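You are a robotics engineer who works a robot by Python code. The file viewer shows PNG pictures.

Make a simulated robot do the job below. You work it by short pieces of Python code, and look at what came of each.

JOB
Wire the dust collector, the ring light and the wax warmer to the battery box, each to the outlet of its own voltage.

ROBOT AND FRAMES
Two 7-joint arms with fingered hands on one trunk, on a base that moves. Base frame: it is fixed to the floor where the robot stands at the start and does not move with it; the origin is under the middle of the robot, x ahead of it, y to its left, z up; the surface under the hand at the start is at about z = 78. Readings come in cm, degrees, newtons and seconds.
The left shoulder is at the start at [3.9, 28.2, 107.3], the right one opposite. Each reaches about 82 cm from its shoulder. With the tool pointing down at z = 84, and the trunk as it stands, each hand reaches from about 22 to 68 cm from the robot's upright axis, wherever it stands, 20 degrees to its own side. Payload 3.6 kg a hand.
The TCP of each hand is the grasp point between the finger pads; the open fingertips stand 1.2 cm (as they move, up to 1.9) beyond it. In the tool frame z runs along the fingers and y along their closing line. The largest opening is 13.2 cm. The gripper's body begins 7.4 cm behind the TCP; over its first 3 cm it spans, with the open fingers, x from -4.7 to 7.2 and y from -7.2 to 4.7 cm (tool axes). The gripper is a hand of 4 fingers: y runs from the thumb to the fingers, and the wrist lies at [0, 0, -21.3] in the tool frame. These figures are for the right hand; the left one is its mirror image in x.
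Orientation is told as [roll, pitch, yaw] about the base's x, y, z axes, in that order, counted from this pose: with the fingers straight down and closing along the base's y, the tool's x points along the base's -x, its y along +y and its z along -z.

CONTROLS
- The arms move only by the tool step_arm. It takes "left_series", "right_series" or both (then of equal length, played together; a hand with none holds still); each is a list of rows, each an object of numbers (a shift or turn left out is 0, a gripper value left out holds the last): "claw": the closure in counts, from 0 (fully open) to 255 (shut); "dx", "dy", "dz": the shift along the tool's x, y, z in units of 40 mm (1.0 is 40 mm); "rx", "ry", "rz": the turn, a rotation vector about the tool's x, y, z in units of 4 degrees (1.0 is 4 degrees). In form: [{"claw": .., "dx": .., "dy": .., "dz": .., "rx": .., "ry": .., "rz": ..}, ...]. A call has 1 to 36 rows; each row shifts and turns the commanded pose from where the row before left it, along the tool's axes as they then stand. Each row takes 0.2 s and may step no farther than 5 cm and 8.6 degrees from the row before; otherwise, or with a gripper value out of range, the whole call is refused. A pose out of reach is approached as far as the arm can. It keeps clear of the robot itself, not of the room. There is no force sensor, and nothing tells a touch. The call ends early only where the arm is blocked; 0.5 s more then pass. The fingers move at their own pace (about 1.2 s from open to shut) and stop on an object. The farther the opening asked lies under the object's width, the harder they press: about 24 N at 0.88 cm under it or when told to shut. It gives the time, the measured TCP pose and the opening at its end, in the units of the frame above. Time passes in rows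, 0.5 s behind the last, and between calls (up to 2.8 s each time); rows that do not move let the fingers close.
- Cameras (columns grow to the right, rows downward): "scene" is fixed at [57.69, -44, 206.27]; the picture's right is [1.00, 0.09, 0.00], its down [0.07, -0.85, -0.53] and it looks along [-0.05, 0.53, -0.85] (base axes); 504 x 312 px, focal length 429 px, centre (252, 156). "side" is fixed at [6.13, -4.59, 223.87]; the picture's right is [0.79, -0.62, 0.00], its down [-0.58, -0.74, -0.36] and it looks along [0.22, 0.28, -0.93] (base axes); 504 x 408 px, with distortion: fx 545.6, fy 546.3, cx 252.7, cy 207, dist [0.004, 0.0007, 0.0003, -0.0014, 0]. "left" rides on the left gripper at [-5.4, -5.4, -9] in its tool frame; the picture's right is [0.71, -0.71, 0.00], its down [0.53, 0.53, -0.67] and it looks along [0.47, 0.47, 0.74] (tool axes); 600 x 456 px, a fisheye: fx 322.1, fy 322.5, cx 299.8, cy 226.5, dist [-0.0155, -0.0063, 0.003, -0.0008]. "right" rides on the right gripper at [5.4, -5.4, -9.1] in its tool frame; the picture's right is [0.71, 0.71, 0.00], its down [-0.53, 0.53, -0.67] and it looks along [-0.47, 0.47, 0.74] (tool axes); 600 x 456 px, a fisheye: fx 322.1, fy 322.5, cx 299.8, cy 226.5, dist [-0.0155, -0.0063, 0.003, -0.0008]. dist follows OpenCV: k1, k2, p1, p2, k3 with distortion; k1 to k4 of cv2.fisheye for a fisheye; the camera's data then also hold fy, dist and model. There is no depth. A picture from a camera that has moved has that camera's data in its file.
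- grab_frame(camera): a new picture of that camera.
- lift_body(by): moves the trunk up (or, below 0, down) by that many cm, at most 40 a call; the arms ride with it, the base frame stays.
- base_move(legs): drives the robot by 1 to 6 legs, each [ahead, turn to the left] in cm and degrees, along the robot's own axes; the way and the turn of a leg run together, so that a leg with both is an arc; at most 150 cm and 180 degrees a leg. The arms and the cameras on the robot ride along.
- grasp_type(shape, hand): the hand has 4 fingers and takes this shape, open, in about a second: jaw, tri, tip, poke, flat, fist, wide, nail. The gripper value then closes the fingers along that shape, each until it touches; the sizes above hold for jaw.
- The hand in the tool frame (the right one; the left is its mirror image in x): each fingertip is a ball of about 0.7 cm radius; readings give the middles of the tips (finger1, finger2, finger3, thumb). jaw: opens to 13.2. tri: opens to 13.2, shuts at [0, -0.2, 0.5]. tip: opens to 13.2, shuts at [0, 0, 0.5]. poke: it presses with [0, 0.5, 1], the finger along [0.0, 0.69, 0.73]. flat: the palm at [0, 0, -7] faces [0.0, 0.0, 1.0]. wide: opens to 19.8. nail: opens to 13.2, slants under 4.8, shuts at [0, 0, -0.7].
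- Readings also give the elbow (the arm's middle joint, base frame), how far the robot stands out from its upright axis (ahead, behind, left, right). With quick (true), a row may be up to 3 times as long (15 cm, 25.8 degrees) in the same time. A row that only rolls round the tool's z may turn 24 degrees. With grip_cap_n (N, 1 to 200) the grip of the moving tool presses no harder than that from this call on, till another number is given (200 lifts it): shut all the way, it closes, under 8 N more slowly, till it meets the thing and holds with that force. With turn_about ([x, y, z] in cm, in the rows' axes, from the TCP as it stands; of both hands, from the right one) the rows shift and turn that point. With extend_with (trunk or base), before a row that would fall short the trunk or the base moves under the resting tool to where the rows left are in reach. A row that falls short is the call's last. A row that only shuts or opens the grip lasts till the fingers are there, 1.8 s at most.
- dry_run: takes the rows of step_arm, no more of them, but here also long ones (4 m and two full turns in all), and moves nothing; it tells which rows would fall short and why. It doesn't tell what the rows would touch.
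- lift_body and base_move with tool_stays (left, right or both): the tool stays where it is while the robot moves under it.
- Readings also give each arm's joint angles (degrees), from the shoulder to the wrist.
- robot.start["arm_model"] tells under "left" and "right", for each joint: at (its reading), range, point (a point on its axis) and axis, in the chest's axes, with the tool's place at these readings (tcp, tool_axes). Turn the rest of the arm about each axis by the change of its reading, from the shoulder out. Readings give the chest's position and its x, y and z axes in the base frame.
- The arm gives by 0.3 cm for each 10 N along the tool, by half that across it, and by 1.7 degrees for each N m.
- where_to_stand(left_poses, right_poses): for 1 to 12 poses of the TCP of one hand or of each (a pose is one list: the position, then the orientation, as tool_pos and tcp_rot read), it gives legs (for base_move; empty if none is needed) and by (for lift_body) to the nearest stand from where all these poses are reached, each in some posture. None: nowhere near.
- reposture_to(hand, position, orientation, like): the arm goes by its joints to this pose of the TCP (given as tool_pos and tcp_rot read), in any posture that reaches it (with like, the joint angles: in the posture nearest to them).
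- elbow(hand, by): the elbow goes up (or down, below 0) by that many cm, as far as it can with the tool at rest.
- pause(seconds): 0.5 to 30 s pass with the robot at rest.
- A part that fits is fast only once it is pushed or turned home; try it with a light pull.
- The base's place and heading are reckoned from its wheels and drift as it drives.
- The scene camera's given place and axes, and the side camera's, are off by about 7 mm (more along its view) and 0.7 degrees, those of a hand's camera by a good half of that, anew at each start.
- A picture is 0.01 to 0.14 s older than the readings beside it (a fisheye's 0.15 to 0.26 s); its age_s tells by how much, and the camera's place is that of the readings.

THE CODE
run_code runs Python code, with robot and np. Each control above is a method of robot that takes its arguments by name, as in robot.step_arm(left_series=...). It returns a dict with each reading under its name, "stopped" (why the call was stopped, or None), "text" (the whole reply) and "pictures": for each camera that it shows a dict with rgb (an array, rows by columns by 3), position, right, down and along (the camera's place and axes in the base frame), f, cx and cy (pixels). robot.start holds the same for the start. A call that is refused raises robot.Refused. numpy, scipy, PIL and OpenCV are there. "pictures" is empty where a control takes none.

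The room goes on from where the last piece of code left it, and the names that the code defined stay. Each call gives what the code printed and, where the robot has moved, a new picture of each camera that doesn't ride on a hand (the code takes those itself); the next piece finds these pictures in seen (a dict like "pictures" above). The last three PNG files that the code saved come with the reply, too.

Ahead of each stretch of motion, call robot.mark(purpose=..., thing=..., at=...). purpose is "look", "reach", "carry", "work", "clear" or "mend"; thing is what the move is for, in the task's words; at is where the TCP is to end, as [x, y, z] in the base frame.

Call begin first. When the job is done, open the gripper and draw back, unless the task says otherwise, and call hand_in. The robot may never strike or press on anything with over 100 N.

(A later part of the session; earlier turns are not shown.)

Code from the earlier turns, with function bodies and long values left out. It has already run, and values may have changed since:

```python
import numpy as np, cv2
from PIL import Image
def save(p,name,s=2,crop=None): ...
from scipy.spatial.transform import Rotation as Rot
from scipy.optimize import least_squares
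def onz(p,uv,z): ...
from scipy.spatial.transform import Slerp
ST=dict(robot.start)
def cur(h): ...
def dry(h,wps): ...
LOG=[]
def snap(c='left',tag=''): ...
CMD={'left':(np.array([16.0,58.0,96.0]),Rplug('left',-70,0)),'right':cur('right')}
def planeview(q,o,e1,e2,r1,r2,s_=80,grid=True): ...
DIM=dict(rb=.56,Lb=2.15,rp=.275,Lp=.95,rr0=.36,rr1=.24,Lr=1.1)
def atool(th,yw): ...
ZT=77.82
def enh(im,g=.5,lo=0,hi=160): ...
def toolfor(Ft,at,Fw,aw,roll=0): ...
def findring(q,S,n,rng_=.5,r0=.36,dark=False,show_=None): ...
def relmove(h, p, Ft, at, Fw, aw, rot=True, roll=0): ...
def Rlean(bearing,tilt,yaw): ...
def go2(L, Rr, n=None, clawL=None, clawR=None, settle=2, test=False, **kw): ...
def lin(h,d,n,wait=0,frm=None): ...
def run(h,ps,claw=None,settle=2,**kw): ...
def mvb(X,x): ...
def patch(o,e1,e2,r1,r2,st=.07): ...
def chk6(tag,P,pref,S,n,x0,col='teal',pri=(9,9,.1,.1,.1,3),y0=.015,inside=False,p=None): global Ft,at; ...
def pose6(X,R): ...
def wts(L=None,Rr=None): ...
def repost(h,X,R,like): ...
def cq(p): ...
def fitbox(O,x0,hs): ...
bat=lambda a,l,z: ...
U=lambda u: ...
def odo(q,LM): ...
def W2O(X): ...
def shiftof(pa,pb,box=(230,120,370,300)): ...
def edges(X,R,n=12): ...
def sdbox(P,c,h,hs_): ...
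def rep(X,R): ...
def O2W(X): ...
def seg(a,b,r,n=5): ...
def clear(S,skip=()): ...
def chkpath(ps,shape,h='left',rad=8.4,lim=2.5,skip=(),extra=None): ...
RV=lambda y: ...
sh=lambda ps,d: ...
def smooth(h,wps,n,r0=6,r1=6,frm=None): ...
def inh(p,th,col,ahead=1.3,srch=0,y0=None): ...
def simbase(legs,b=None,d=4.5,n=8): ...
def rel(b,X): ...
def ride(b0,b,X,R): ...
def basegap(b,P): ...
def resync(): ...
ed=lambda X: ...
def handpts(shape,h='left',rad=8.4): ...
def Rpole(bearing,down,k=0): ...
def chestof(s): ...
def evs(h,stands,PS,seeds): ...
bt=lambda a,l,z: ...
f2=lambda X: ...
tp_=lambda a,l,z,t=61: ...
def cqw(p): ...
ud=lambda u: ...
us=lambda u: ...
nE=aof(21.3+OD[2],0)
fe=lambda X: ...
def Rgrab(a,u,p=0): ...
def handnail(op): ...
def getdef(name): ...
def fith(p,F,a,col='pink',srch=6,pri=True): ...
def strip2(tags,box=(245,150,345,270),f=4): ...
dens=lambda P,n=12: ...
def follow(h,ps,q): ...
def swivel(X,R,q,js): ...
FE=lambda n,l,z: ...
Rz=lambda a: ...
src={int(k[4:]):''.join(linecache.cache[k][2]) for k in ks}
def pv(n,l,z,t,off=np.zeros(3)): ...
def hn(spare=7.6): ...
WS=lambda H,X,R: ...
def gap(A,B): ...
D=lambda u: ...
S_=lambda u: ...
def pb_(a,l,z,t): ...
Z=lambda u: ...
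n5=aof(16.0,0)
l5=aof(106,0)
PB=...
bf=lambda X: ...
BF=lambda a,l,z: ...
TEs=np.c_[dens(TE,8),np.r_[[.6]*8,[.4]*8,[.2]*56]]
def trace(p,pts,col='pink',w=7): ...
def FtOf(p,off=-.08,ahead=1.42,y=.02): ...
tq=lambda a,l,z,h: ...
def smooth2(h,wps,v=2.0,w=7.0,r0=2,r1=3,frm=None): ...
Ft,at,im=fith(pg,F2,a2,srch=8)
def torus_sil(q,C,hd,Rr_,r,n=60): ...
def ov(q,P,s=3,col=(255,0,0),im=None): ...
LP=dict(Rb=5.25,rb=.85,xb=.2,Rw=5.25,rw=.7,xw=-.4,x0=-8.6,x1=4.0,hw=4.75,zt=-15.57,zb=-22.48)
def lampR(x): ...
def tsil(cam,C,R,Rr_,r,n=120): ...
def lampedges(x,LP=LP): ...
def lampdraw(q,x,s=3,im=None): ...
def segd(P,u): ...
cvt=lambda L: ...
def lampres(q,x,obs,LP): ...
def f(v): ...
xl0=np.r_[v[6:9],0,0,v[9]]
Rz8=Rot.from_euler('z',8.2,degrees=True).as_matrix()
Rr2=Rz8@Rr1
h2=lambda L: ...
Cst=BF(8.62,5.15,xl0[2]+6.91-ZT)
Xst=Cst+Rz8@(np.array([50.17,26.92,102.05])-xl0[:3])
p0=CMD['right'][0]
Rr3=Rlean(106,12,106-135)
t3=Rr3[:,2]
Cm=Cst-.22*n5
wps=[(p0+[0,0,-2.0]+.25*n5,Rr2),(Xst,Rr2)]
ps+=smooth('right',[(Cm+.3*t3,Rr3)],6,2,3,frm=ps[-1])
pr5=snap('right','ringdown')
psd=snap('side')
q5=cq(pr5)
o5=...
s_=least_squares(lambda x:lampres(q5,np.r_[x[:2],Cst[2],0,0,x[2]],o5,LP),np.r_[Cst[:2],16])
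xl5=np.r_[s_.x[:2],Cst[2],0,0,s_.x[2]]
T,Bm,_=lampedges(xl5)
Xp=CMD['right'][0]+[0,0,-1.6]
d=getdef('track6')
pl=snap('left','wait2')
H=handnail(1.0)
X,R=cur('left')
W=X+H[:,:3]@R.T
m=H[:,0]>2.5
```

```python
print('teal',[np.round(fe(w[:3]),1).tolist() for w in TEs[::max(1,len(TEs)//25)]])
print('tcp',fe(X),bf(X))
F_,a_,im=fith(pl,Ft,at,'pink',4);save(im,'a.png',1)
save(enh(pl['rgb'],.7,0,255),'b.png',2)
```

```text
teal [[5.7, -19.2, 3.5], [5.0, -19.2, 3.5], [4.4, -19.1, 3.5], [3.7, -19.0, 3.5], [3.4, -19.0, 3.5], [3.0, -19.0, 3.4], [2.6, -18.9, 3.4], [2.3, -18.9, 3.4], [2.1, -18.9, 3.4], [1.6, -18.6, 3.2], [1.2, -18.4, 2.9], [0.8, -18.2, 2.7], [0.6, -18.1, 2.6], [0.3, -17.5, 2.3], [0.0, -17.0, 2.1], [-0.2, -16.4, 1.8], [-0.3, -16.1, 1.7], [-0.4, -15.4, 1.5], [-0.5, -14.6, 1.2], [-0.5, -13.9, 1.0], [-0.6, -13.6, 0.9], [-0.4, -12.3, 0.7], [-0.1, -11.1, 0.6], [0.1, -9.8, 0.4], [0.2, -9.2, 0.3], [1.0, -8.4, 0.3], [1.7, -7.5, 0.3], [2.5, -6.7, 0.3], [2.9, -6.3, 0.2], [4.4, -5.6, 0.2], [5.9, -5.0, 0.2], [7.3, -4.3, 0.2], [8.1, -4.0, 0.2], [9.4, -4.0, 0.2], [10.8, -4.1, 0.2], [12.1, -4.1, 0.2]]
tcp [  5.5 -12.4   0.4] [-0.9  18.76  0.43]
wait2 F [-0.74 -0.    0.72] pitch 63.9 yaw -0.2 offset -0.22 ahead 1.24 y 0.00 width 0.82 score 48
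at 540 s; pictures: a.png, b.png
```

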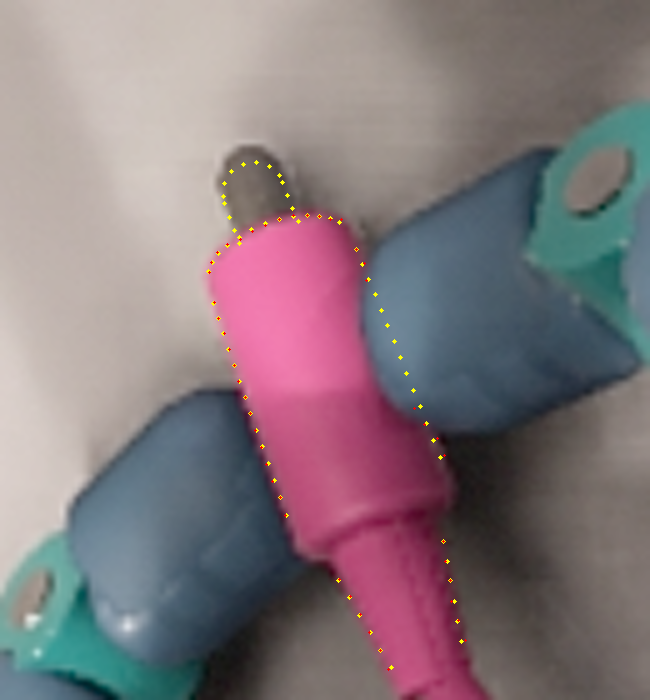

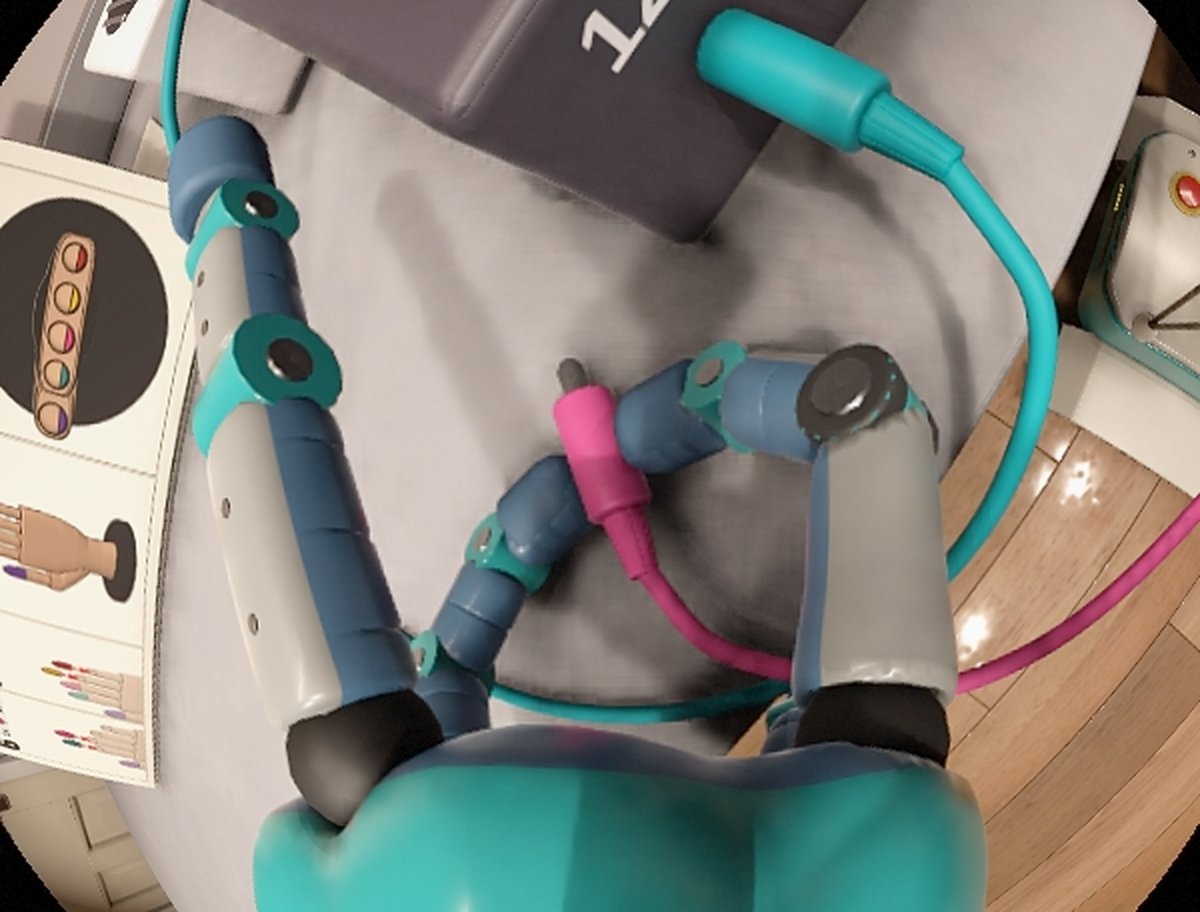

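```python
at=atool(54,0);Ft=FtOf(54) if callable(FtOf) else Ft
import inspect
print(Ft,at,FtOf(54))
SR=BF(.35,5.0,10.42)
Ft=np.array([-.93,0,.55])
X1,R1=toolfor(Ft,at,SR-3.3*n5,n5)
p0,R0=CMD['left'];pb=p0-1.7*nE+[0,0,.15]
Ra=Slerp([0,1],Rot.from_matrix([R0,R1]))
wps=[(pb-1.0*nE+[0,0,3.2],Ra(.1).as_matrix()),(BF(-5.2,15.5,9.3),Ra(.45).as_matrix()),(BF(-5.3,8.5,11.0),Ra(.9).as_matrix()),(X1,R1)]
psL=smooth('left',wps,22,5,7,frm=(pb,R0))
print([bf(w[0]).round(1).tolist() for w in wps])
H=handnail(1.0)
for i,(X,R) in enumerate([(pb,R0)]+psL):
    W=X+H[:,:3]@R.T
    dt=(np.linalg.norm(W[:,None]-TEs[None,:,:3],axis=2)-H[:,3:4]-TEs[None,:,3]).min()
    lb=(sdbox(W,BF(6.6,5,10.37),16,np.array([6.3,4.85,3.46]))-H[:,3]).min()
    c=clear(np.c_[W-[.6,0,0],H[:,3]]);print(i,bf(X).round(1),'teal %.1f lamp %.1f table %.1f bat %.1f'%(dt,lb,c['table'],c['bat']),'rear tip',bf(X+R@[9,0,-.4]).round(1))
print(dry('left',[(pb,R0)]+psL+[(X1+3.5*n5,R1)]))
print(follow('left',[(X1,R1),(X1+3.5*n5,R1)],np.array(ST['left_joint angles'],float)))
```

```text
(array([-0.9 ,  0.02,  0.8 ]), array([-0.59,  0.  ,  0.81])) [-0.59  0.    0.81] (array([-0.9 ,  0.02,  0.8 ]), array([-0.59,  0.  ,  0.81]))
[[-3.5, 18.6, 3.9], [-5.2, 15.5, 9.3], [-5.3, 8.5, 11.0], [-3.9, 5.0, 10.0]]
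0 [-2.5 18.7  0.7] teal 0.2 lamp 6.3 table 0.5 bat 1.9 rear tip [-8.6 20.6 -5.6]
1 [-2.6 18.7  0.8] teal 0.3 lamp 6.3 table 0.6 bat 2.0 rear tip [-8.6 20.6 -5.5]
2 [-2.7 18.7  1.2] teal 0.5 lamp 6.3 table 1.0 bat 2.2 rear tip [-8.8 20.6 -5.2]
3 [-2.9 18.7  1.8] teal 0.9 lamp 6.4 table 1.6 bat 2.7 rear tip [-9.  20.6 -4.6]
4 [-3.2 18.7  2.7] teal 1.5 lamp 6.4 table 2.5 bat 3.4 rear tip [-9.2 20.5 -3.7]
5 [-3.5 18.6  3.8] teal 2.2 lamp 6.4 table 2.8 bat 4.4 rear tip [-9.6 20.4 -2.6]
6 [-3.9 18.3  5.1] teal 3.1 lamp 6.2 table 3.2 bat 5.3 rear tip [-9.9 20.  -1.4]
7 [-4.3 17.9  6.3] teal 3.4 lamp 5.9 table 3.7 bat 5.4 rear tip [-10.3  19.4  -0.3]
8 [-4.6 17.2  7.4] teal 3.6 lamp 5.6 table 4.1 bat 5.6 rear tip [-10.6  18.6   0.8]
9 [-4.9 16.4  8.4] teal 3.9 lamp 5.3 table 4.5 bat 5.9 rear tip [-10.9  17.7   1.8]
10 [-5.2 15.5  9.3] teal 4.3 lamp 5.0 table 4.8 bat 6.4 rear tip [-11.2  16.6   2.6]
11 [-5.4 14.4 10. ] teal 4.8 lamp 4.8 table 5.2 bat 6.7 rear tip [-11.3  15.3   3.3]
12 [-5.6 13.1 10.5] teal 5.1 lamp 4.6 table 5.4 bat 7.0 rear tip [-11.4  13.9   3.7]
13 [-5.6 11.8 10.9] teal 5.6 lamp 4.5 table 5.6 bat 7.3 rear tip [-11.5  12.4   4. ]
14 [-5.6 10.5 11.1] teal 6.1 lamp 4.6 table 5.7 bat 7.4 rear tip [-11.4  10.9   4.2]
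15 [-5.4  9.2 11.1] teal 6.5 lamp 4.6 table 5.6 bat 7.3 rear tip [-11.2   9.4   4.1]
16 [-5.2  8.  10.9] teal 6.8 lamp 4.5 table 5.4 bat 7.0 rear tip [-10.8   8.2   3.9]
17 [-4.8  7.  10.7] teal 7.1 lamp 4.2 table 5.2 bat 6.6 rear tip [-10.5   7.2   3.7]
18 [-4.5  6.3 10.5] teal 7.2 lamp 4.0 table 4.9 bat 6.2 rear tip [-10.2   6.4   3.4]
19 [-4.3  5.7 10.3] teal 7.1 lamp 3.8 table 4.7 bat 5.9 rear tip [-9.9  5.8  3.2]
20 [-4.1  5.3 10.1] teal 7.1 lamp 3.7 table 4.6 bat 5.7 rear tip [-9.7  5.3  3.1]
21 [-4.   5.1 10. ] teal 7.1 lamp 3.6 table 4.5 bat 5.5 rear tip [-9.6  5.1  3. ]
22 [-3.9  5.  10. ] teal 7.1 lamp 3.6 table 4.5 bat 5.5 rear tip [-9.6  5.   2.9]
every row is in reach
left fingertips at the last pose, as now bent (base frame): [[25.3, 34.6, 95.2], [19.6, 34.1, 88.4], [15.1, 31.7, 80.9], [20.2, 32.0, 88.4]]
[([-14, 32, -42, 129, -21, -54, 133], 0.0, [-27.0, 36.0, 100.0]), ([-8, 30, -41, 125, -17, -55, 133], 0.0, [-24.0, 37.0, 99.0])]
at 540 s; pictures: scene, side
```

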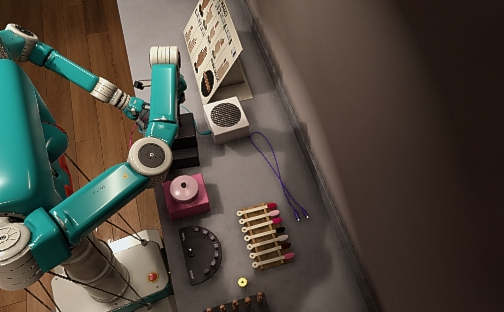

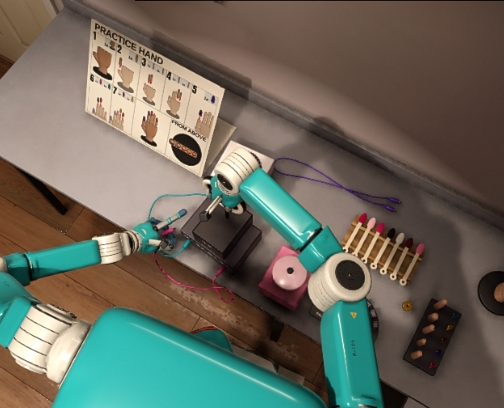

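```python
robot.mark(purpose='carry',thing='pink lead, plug for the ring light',at=[float(v) for v in X1])
r=go2(smooth('left',[(pb,R0)],6,2,2),smooth('right',[(CMD['right'][0]+[0,0,-.8],Rr3)],6,2,2),settle=3)
pl=snap('left','backed');F_,a_,im=fith(pl,Ft,at,'pink',6);save(im,'a.png',1);save(enh(pl['rgb'],.7,0,255),'b.png',1.5)
```

```text
stopped: None | t 542.9 left [14.75, 45.69, 78.51] [0.1, -47.5, -1.7] w 1.06 q [1.8, 58.9, -47.9, 103.4, 13.9, -16.0, 124.8] elbow [-24.84, 49.38, 109.1] chest [-3.05, 0.06, 126.55]
["left joints allow a turn about the tool's z of: [360.0, -150.0]", "right joints allow a turn about the tool's z of: [60.0, -210.0]"]
  lag [-0.02 -0.04 -0.03] [ 0.07 -0.    0.37] tips [[-8.79, -0.03, -0.23], [-0.02, 1.12, -0.71], [8.99, 0.0, -0.44], [0.03, -1.1, -0.64]]
stopped: None | t 542.9 right [29.2, 35.81, 105.33] [8.2, 8.6, -28.2] w 0.01 q [85.5, -4.5, -58.3, 53.2, 72.8, -85.5, 38.0] elbow [32.1, 3.12, 123.3] chest [-3.05, 0.06, 126.55]
["left joints allow a turn about the tool's z of: [360.0, -150.0]", "right joints allow a turn about the tool's z of: [60.0, -210.0]"]
  lag [0.2  0.01 0.96] [-0.23  0.29  0.22] tips [[0.53, -0.05, 0.49], [0.01, 0.58, 0.5], [-0.53, -0.02, 0.5], [-0.05, -0.52, 0.54]]
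backed F [-0.85 -0.02  0.62] pitch 59.4 yaw -0.5 offset -0.26 ahead 1.22 y -0.01 width 0.82 score 49
at 543 s; pictures: scene, side, a.png, b.png
```

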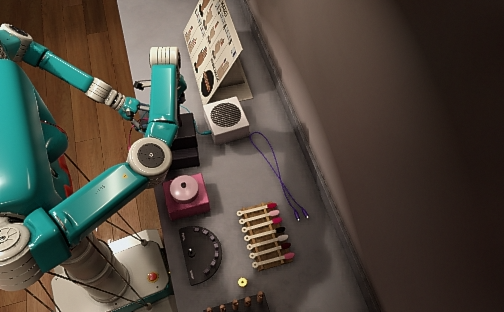

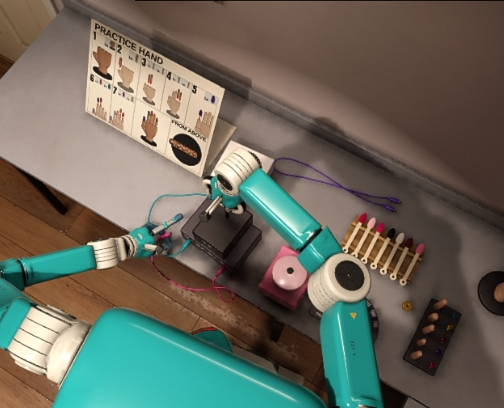

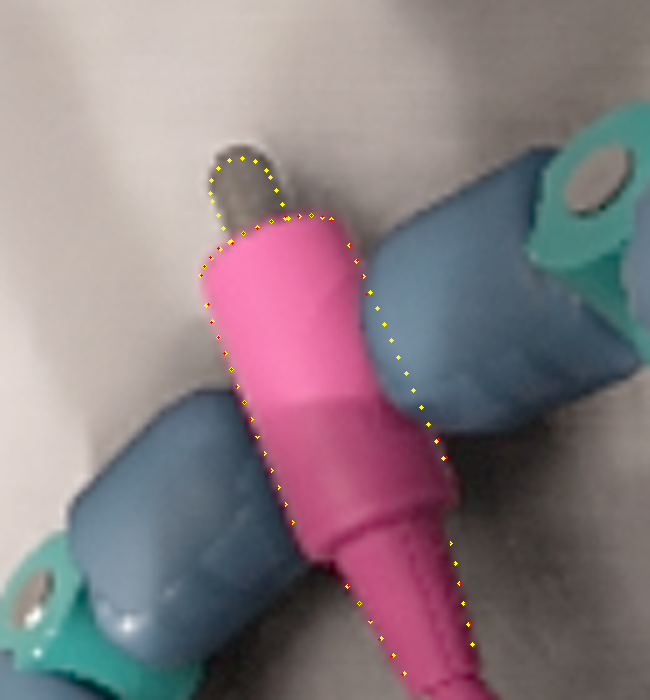

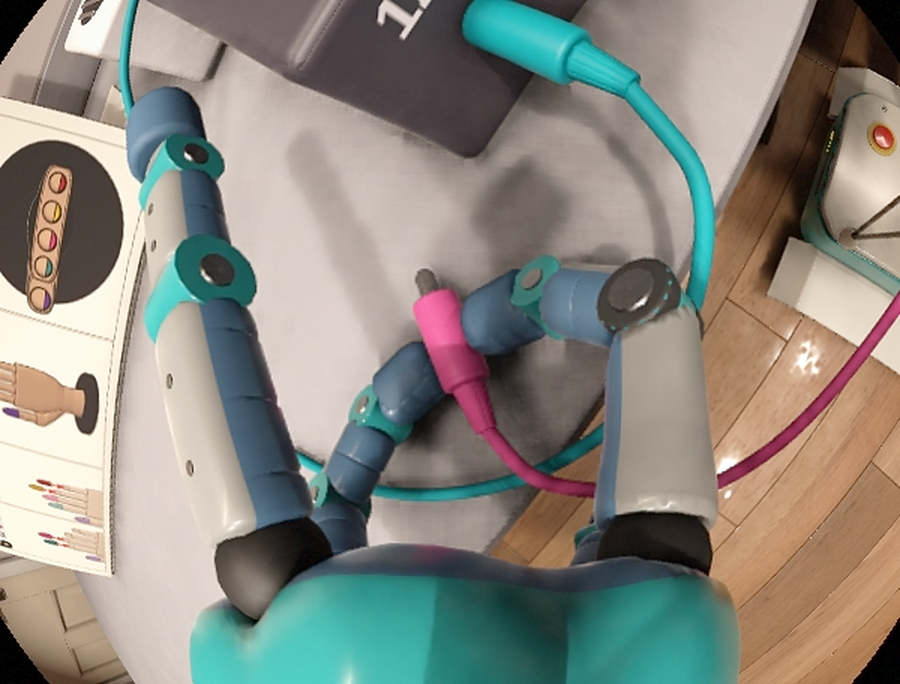

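```python
Ft,at=F_,a_
ps=[CMD['left']]*3+smooth('left',[wps[0]],8,3,3)
r=run('left',ps,claw=[255]*len(ps),settle=3,grip_cap_n=18)
pl=snap('left','lifted');F_,a_,im=fith(pl,Ft,at,'pink',8);save(im,'a.png',1);save(enh(pl['rgb'],.7,0,255),'b.png',1.5)
```

```text
stopped: None | t 545.8 left [13.68, 45.3, 81.67] [0.4, -47.9, -0.2] w 0.84 q [-2.3, 61.6, -43.7, 111.3, 11.3, -20.7, 128.3] elbow [-27.06, 49.22, 110.4] chest [-3.02, 0.17, 126.74]
["left joints allow a turn about the tool's z of: [360.0, -150.0]"]
  lag [-0.16 -0.06 -0.07] [0.18 0.25 0.3 ] tips [[-7.63, 0.0, 0.3], [0.09, 1.04, -0.79], [7.48, -0.03, 0.37], [0.03, -1.1, -0.64]]
lifted F [-0.94 -0.03  0.57] pitch 56.0 yaw -0.1 offset -0.29 ahead 1.24 y -0.03 width 0.74 score 49
at 546 s; pictures: scene, side, a.png, b.png
```

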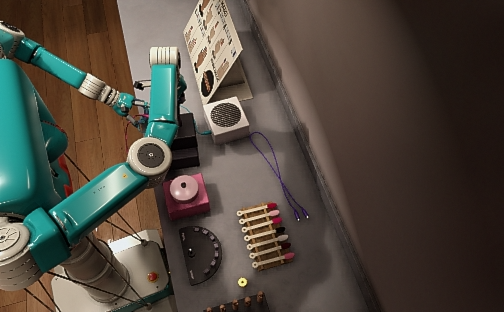

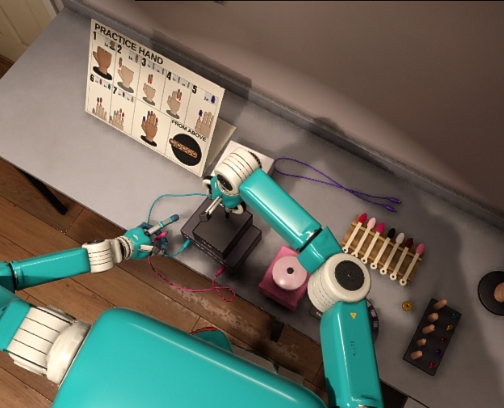

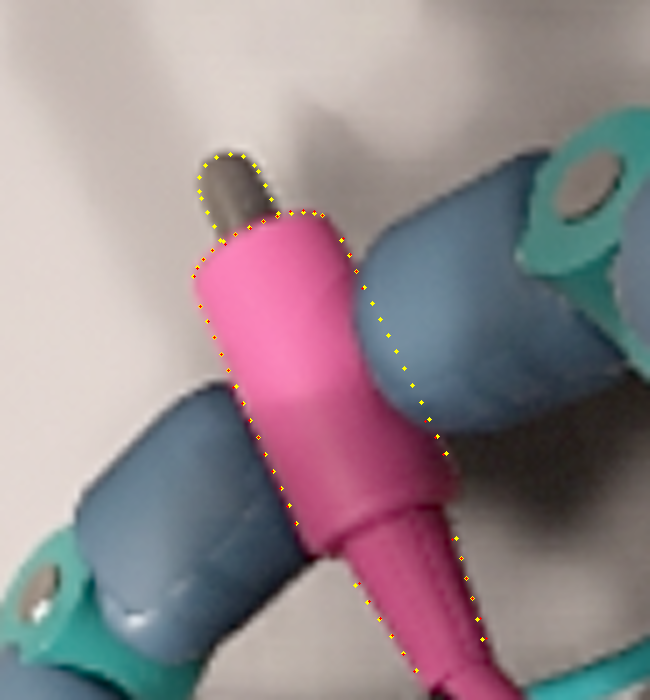

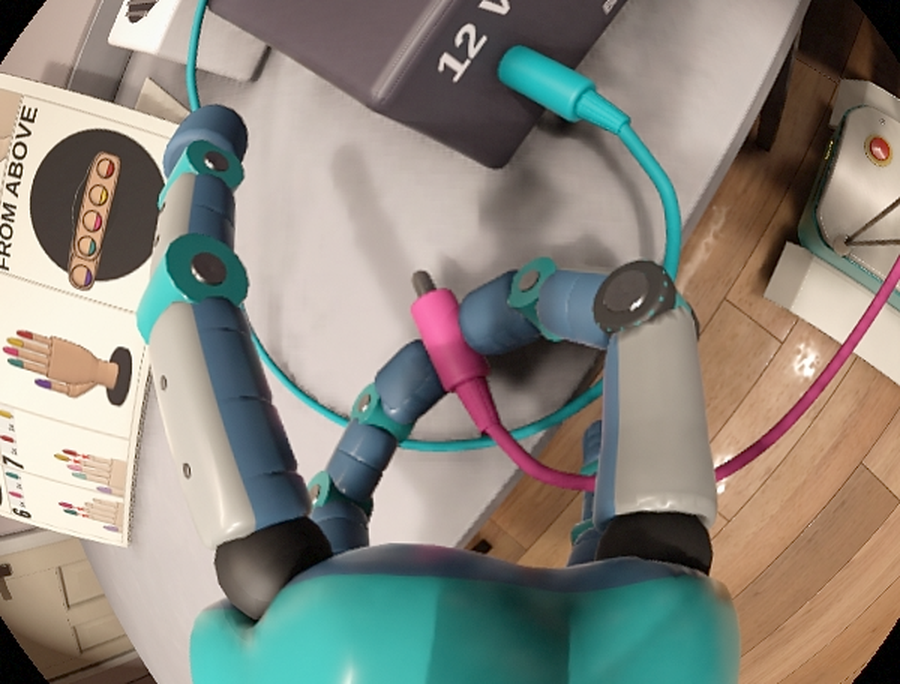

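```python
Ft,at=np.array([-1.0,-.03,.52]),atool(53,0)
X1,R1=toolfor(Ft,at,SR-3.0*n5,n5);p0,R0=CMD['left']
Ra=Slerp([0,1],Rot.from_matrix([R0,R1]))
ps=smooth('left',[(BF(-5.0,15.5,9.0),Ra(.4).as_matrix()),(BF(-5.0,8.5,10.8),Ra(.85).as_matrix()),(X1,R1)],20,5,7)
r=run('left',ps,settle=4)
pl=snap('left','prering');F_,a_,im=fith(pl,Ft,at,'pink',8);save(im,'a.png',1);save(enh(pl['rgb'],.6,0,255),'b.png',2)
print(ST['right_tool_pos'])
```

```text
stopped: None | t 550.7 left [17.37, 32.37, 87.76] [-0.2, -53.1, 16.4] w 0.88 q [-12.5, 31.8, -41.9, 129.4, -19.2, -55.2, 133.5] elbow [-26.58, 36.11, 99.59] chest [-3.03, 0.16, 126.74]
["left joints allow a turn about the tool's z of: [360.0, -90.0]"]
  lag [-0.08  0.07  0.01] [-0.09 -0.13  0.24] tips [[-7.5, -0.01, 0.4], [0.02, 0.98, -0.68], [7.48, -0.03, 0.37], [-0.02, -1.0, -0.57]]
prering F [-0.97 -0.02  0.5 ] pitch 56.2 yaw -0.1 offset -0.36 ahead 1.20 y -0.01 width 0.58 score 49
[29.19, 35.79, 105.33]
at 551 s; pictures: scene, side, a.png, b.png
```

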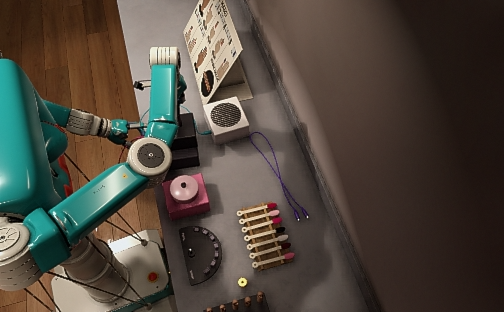

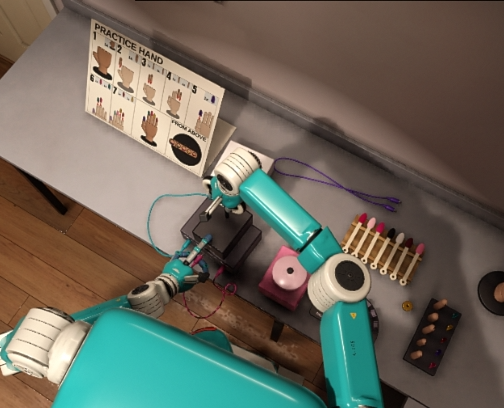

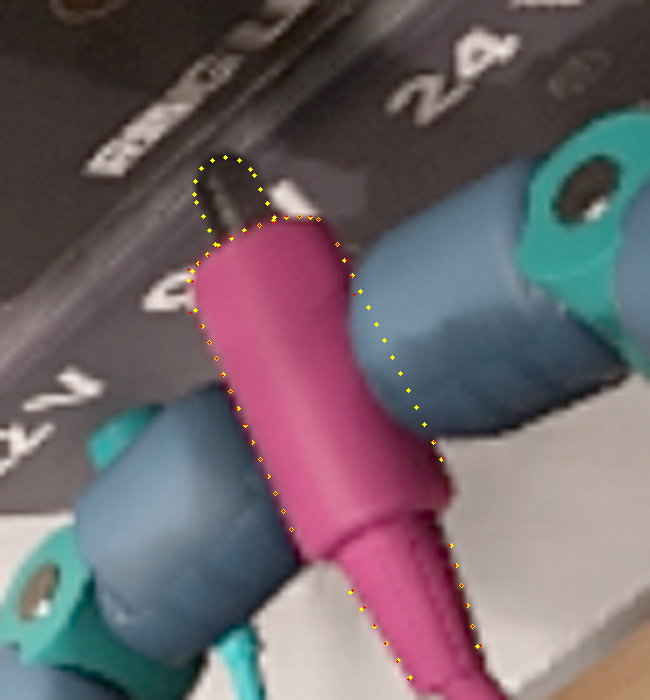

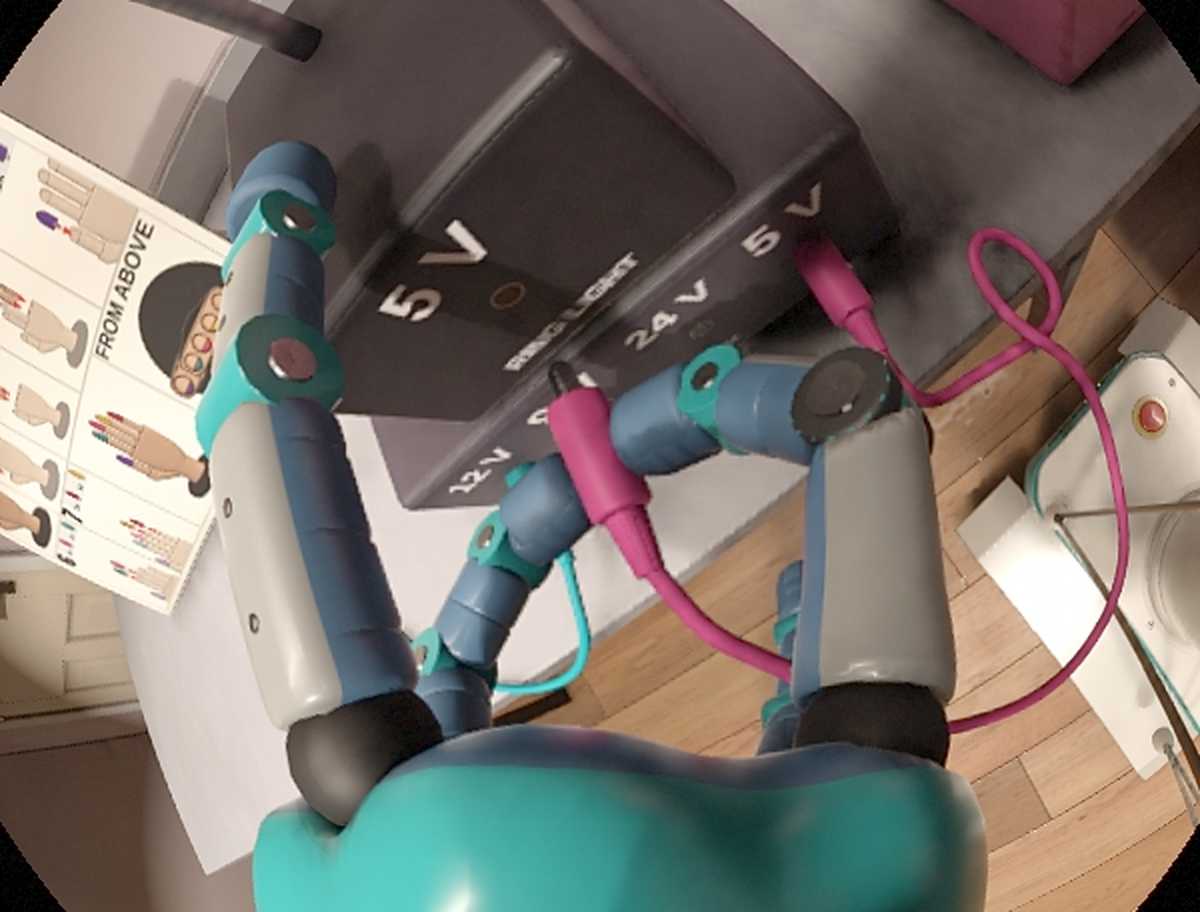

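```python
Ft,at=F_,a_
q=cq(pl);S0=onz(q,U((507,296)) if False else (253.3,147.8),88.26);print(bf(S0))
u,rr,im=findring(q,S0,n5,.3);S_r=onz(q,u,88.26);print(u,rr,bf(S_r));save(im,'a.png',1.5)
q['rgb']=enh(pl['rgb'],.55,0,200)
save(planeview(q,S_r,-l5,np.array([0,0,-1.]),(-6,9),(-4.5,9),70),'b.png',1)
print('lamp top corner',bf(onz(q,(567/2,47/2),91.64)),'bottom corners',bf(onz(q,(735/2,187/2),84.73)),bf(onz(q,(472/2,420/2),84.73)),'pole',bf(onz(q,(303/2,42/2),91.64)))
u24,rr,im=findring(q,BF(0,4.01,3.53),n5,.3);print('24V',bf(onz(q,u24,81.35)),rr)
print(PB[0].shape,[ (p_.min(0).round(1),p_.max(0).round(1)) for p_ in PB])
```

```text
[ 0.23  5.27 10.44]
[253.45 147.36] 0.3584278499500321 [ 0.24  5.26 10.44]
lamp top corner [ 0.4   0.36 13.82] bottom corners [0.77 0.39 6.91] [ 0.64 10.38  6.91] pole [ 9.71  5.62 13.82]
24V [-0.11  4.    3.53] 0.3682839187060269
(1200, 3) [(array([ 0. , -1.6,  0.8]), array([0. , 1.7, 2.5])), (array([ 0. ,  3.3, -0.7]), array([0. , 4.7, 0.6])), (array([ 0. , -2.2, -4.3]), array([ 0. , -0.9, -3. ]))]
at 551 s; pictures: a.png, b.png
```

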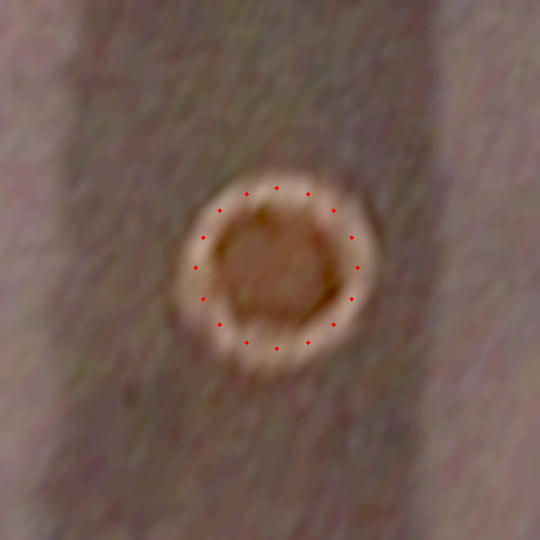

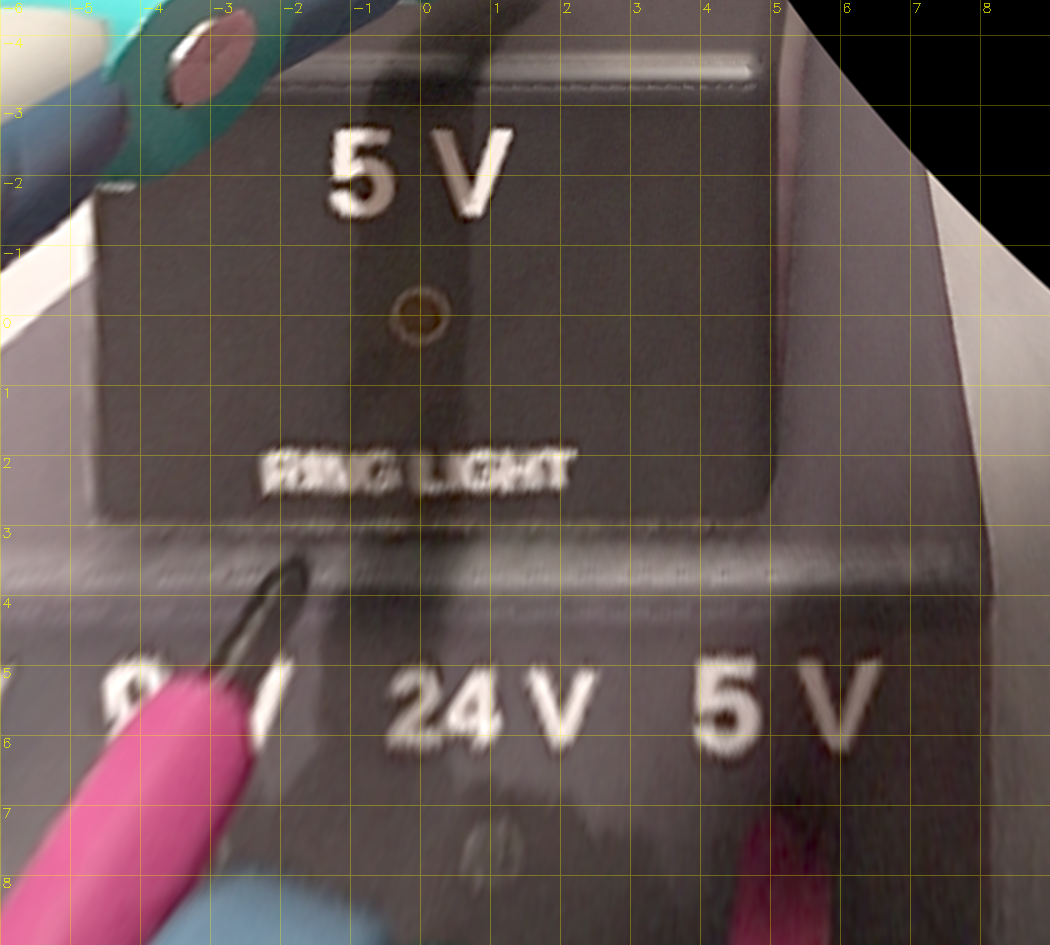

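```python
pref_r=pl
PR=[patch([0,0,0],[0,1,0],[0,0,1],(-1.6,1.6),(1.15,2.95)),patch([0,0,0],[0,1,0],[0,0,1],(-5.3,-3.6),(2.7,3.7))]
X,R=relmove('left',pl,Ft,at,S_r-1.3*n5,n5)
robot.mark(purpose='work',thing='pink plug into the ring light',at=[float(v) for v in X+1.3*n5])
r=run('left',smooth('left',[(X,R)],6,2,3),settle=3)
pl=snap('left','r1');x6,S_,B_=chk6('r1',PR,pref_r,S_r,n5,np.zeros(6),col='pink',p=pl,y0=-.01)
F_,a_,im=fith(pl,Ft,at,'pink',4)
q=cq(pl);u,rr,im2=findring(q,S_r,n5,.3);print(bf(onz(q,u,88.26)),rr)
save(enh(pl['rgb'],.55,0,220),'a.png',6,(210,120,370,300))
```

```text
stopped: None | t 552.6 left [19.1, 32.91, 87.67] [0.1, -55.9, 16.2] w 0.88 q [-11.5, 30.4, -41.0, 126.4, -20.9, -51.6, 134.1] elbow [-25.81, 35.51, 99.35] chest [-3.03, 0.16, 126.74]
["left joints allow a turn about the tool's z of: [360.0, -100.0]"]
  lag [ 0.05 -0.1  -0.05] [-0.12  0.21  0.35] tips [[-7.5, -0.01, 0.4], [0.02, 0.98, -0.68], [7.48, -0.03, 0.37], [-0.02, -1.0, -0.57]]
r1 box [-0.   -0.05  0.05  0.43] [0.28 0.08] | F [-1.3  -0.02 -0.08] axis at face [-0.03 -0.1 ] yaw,el [-0.21 -0.71] | tcp [-2.27 -0.01 -0.58] cmd [-2.16  0.09 -0.58] | Ft [-0.95 -0.01  0.52] pitch 56.6
r1 F [-0.96 -0.02  0.5 ] pitch 56.6 yaw -0.0 offset -0.37 ahead 1.20 y -0.02 width 0.58 score 47
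[ 0.27  5.22 10.44] 0.3605565902352492
at 553 s; pictures: scene, side, a.png
```

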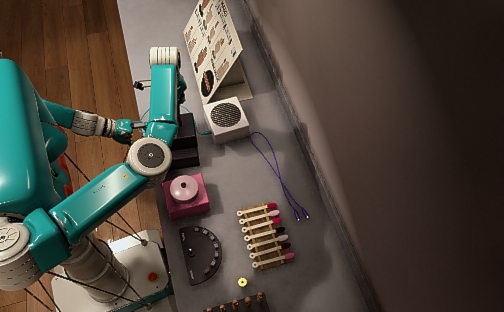

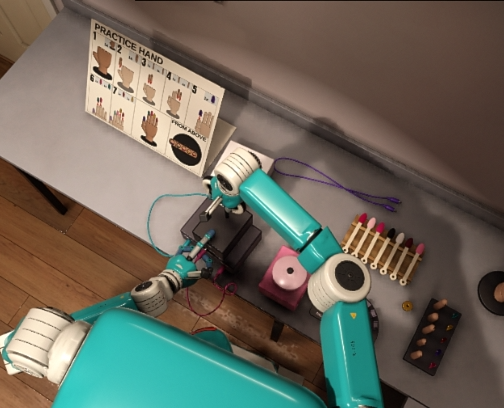

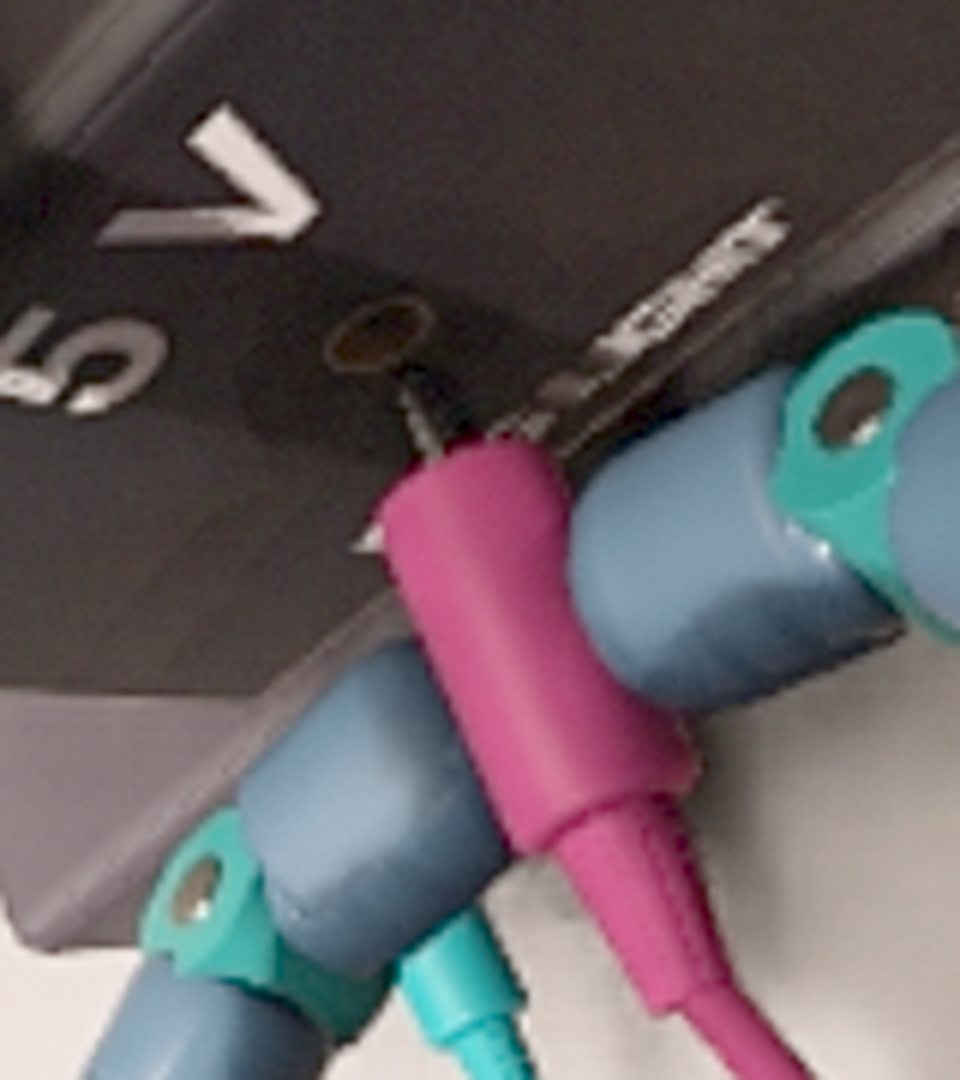

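```python
X0,R0=CMD['left'];Xa=X0+B_.T@[.15,.02,.08];Xb=X0+B_.T@[.72,.02,.08]
r=run('left',[(Xa,R0)]*2+lin('left',Xb-Xa,5,frm=(Xa,R0)),settle=3)
pl=snap('left','r2');x6,S_,B_=chk6('r2',PR,pref_r,S_r,n5,x6,col='pink',p=pl,y0=-.01,inside=True)
F_,a_,im=fith(pl,Ft,at,'pink',4)
save(enh(pl['rgb'],.55,0,220),'a.png',6,(210,120,370,300))
```

```text
stopped: None | t 554.7 left [19.58, 33.16, 87.77] [0.2, -56.0, 16.0] w 0.88 q [-10.5, 30.1, -40.8, 125.8, -20.0, -51.9, 133.8] elbow [-25.15, 36.0, 99.08] chest [-3.06, 0.12, 126.74]
["left joints allow a turn about the tool's z of: [360.0, -100.0]"]
  lag [-0.16 -0.07 -0.03] [-0.04  0.12  0.23] tips [[-7.5, -0.01, 0.4], [0.02, 0.99, -0.76], [7.48, -0.03, 0.37], [-0.07, -1.0, -0.82]]
r2 box [ 0.05 -0.04  0.03  0.62] [0.29 0.11] | F [-0.82 -0.04  0.09] axis at face [-0.04  0.11] yaw,el [-0.49  1.63] | tcp [-1.69 -0.02 -0.53] cmd [-1.5   0.1  -0.48] | Ft [-1.   -0.01  0.37] pitch 54.3
r2 F [-1.   -0.01  0.38] pitch 54.6 yaw 0.0 offset -0.42 ahead 1.13 y -0.01 width 0.59 score 49
at 555 s; pictures: scene, side, a.png
```

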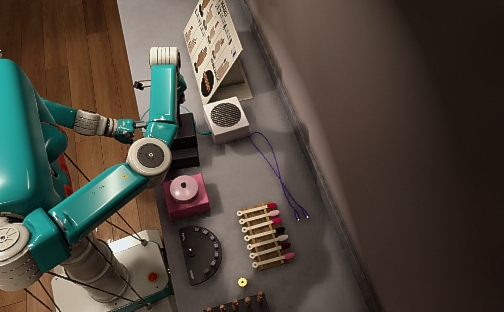

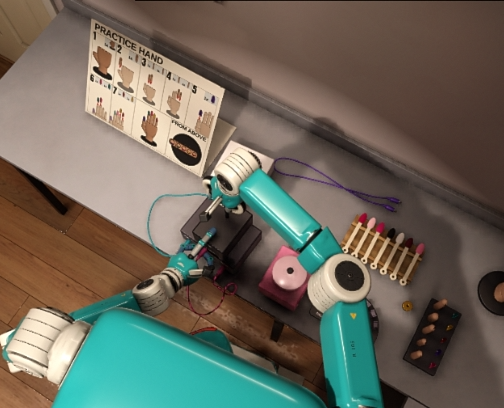

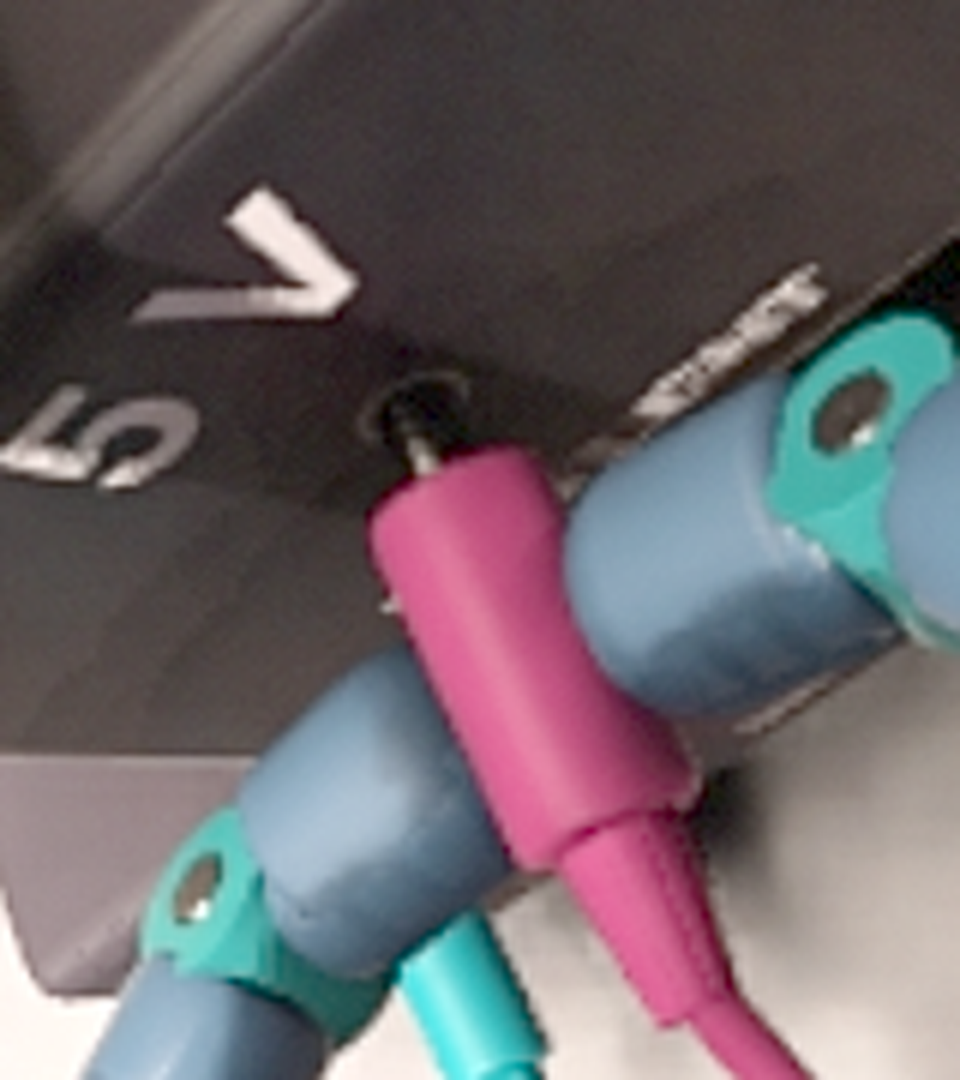

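```python
print(DIM)
ims=[]
for p_ in [p for p in LOG if p['tag'] in('r1','r2')]:
    ims.append(cv2.resize(enh(p_['rgb'][165:215,255:305],.5,0,90),None,fx=11,fy=11,interpolation=cv2.INTER_CUBIC))
Image.fromarray(np.hstack(ims)).save('a.png')
print([ (p['i'],p['tag']) for p in LOG if p['cam']=='left'][-40:])
```

```text
{'rb': 0.6, 'Lb': 2.3, 'rp': 0.25, 'Lp': 0.96, 'rr0': 0.43, 'rr1': 0.26, 'Lr': 1.25}
[(206, 'H14'), (209, 'H15'), (212, 'H16'), (215, 'G1'), (216, 'G closed'), (217, 'G up'), (220, 'G edge'), (221, 'G piv1'), (222, 'G piv2'), (223, 'G 18N'), (226, 'G high'), (229, 'G mid'), (232, 'G piv3'), (233, 'G piv4'), (234, '5V pre'), (235, '5V aim'), (236, '5V in1'), (237, '5V in2'), (238, '5V un'), (239, '5V reseat'), (240, '5V reseat2'), (241, '5V reseat3'), (242, '5V push'), (243, '5V pull'), (246, 'K0'), (249, 'K1'), (250, 'K2'), (251, 'K3'), (252, 'K4'), (253, 'K5'), (256, 'K6'), (257, 'K closed'), (264, ''), (272, 'wait'), (276, 'wait2'), (277, 'backed'), (278, 'lifted'), (279, 'prering'), (280, 'r1'), (281, 'r2')]
at 555 s; pictures: a.png
```

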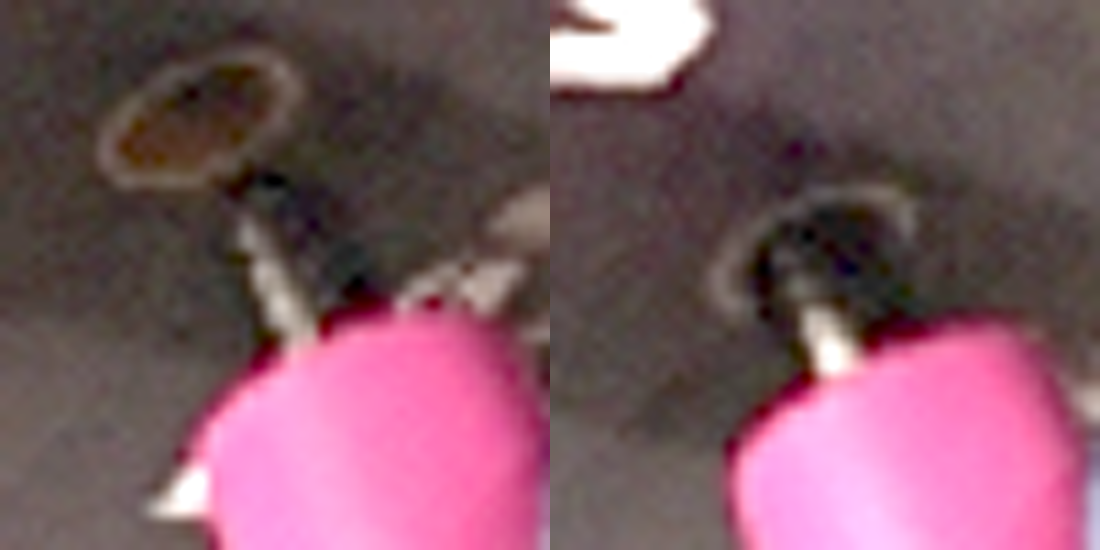

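```python
print(type(src))
import linecache,sys
def findsrc(key):
    out=[]
    for k in range(0,400):
        try: s=src(k) if callable(src) else src[k]
        except Exception as e: continue
        if s and key in (s if isinstance(s,str) else ''.join(s)): out.append((k,s if isinstance(s,str) else ''.join(s)))
    return out
for key in ["'5V in1'","'5V in2'","'5V un'","'5V reseat'","'5V reseat2'","'5V reseat3'","'5V push'","'5V pull'"]:
    o=[x for x in findsrc(key) if 'findsrc' not in x[1]]
    if o: print('-----',key,o[0][0]);print(o[0][1][:900])
pr0=[p for p in LOG if p['tag']=='5V pre'][0]
x6_=np.zeros(6);Ft_s,at_s=Ft.copy(),at.copy()
for i in range(235,244):
    p=LOG[i];F_,a_,_=fith(p,Ft_s,at_s,'pink',10);tp,tR=p['pose'];print('    Fw',bf(tp+tR@F_).round(2),'tcp',bf(tp).round(2),p['tips'][1].round(2),p['tips'][3].round(2))
```

```text
<class 'dict'>
5V aim F [-1.12  0.07  1.12] pitch 39.9 yaw -0.1 offset 0.37 ahead 1.77 y 0.07 width 0.46 score 48
    Fw [-1.28  0.06  3.46] tcp [-2.86 -0.02  3.59] [ 0.03  1.01 -0.64] [ 0.09 -0.85 -0.65]
5V in1 F [-1.14  0.06  1.09] pitch 39.1 yaw -0.2 offset 0.36 ahead 1.76 y 0.07 width 0.46 score 46
    Fw [-0.72  0.02  3.57] tcp [-2.29 -0.05  3.66] [ 0.03  1.01 -0.64] [ 0.09 -0.85 -0.65]
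5V in2 F [-0.69  0.08  0.91] pitch 34.6 yaw 0.1 offset 0.60 ahead 1.26 y 0.08 width 0.46 score 41
    Fw [-0.47 -0.01  3.32] tcp [-1.59 -0.1   3.57] [ 0.03  1.01 -0.64] [ 0.09 -0.85 -0.65]
5V un F [-0.69  0.08  0.93] pitch 35.2 yaw 0.1 offset 0.61 ahead 1.27 y 0.07 width 0.46 score 42
    Fw [-0.52  0.01  3.36] tcp [-1.64 -0.07  3.62] [ 0.03  1.01 -0.64] [ 0.09 -0.85 -0.65]
5V reseat F [-0.87  0.05  0.62] pitch 34.7 yaw -0.2 offset 0.26 ahead 1.24 y 0.05 width 0.59 score 40
    Fw [-0.56 -0.15  3.56] tcp [-1.6  -0.21  3.33] [-0.04  1.05 -0.68] [ 0.03 -0.94 -0.79]
5V reseat2 F [-1.09  0.03  0.2 ] pitch 43.9 yaw 0.1 offset -0.39 ahead 1.13 y 0.03 width 0.62 score 45
    Fw [-0.63 -0.14  3.61] tcp [-1.51 -0.17  2.94] [-0.04  1.05 -0.68] [ 0.03 -0.97 -0.69]
5V reseat3 F [-1.1   0.03  0.65] pitch 44.7 yaw -0.1 offset -0.09 ahead 1.45 y 0.03 width 0.62 score 46
    Fw [-0.66 -0.12  3.53] tcp [-1.88 -0.16  3.17] [-0.04  1.05 -0.68] [ 0.03 -0.97 -0.69]
5V push F [-1.03 -0.01  0.47] pitch 47.0 yaw -0.1 offset -0.23 ahead 1.26 y -0.01 width 0.57 score 37
    Fw [-0.12 -0.    3.7 ] tcp [-1.16  0.01  3.27] [ 0.02  0.97 -0.64] [ 0.01 -1.   -0.76]
5V pull F [-1.04 -0.05  0.71] pitch 49.7 yaw -0.1 offset -0.14 ahead 1.44 y -0.05 width 0.63 score 34
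    Fw [-0.16 -0.02  3.69] tcp [-1.39  0.03  3.4 ] [ 0.02  0.97 -0.64] [-0.03 -1.06 -0.69]
at 555 s; pictures: none, as the robot has not moved
```

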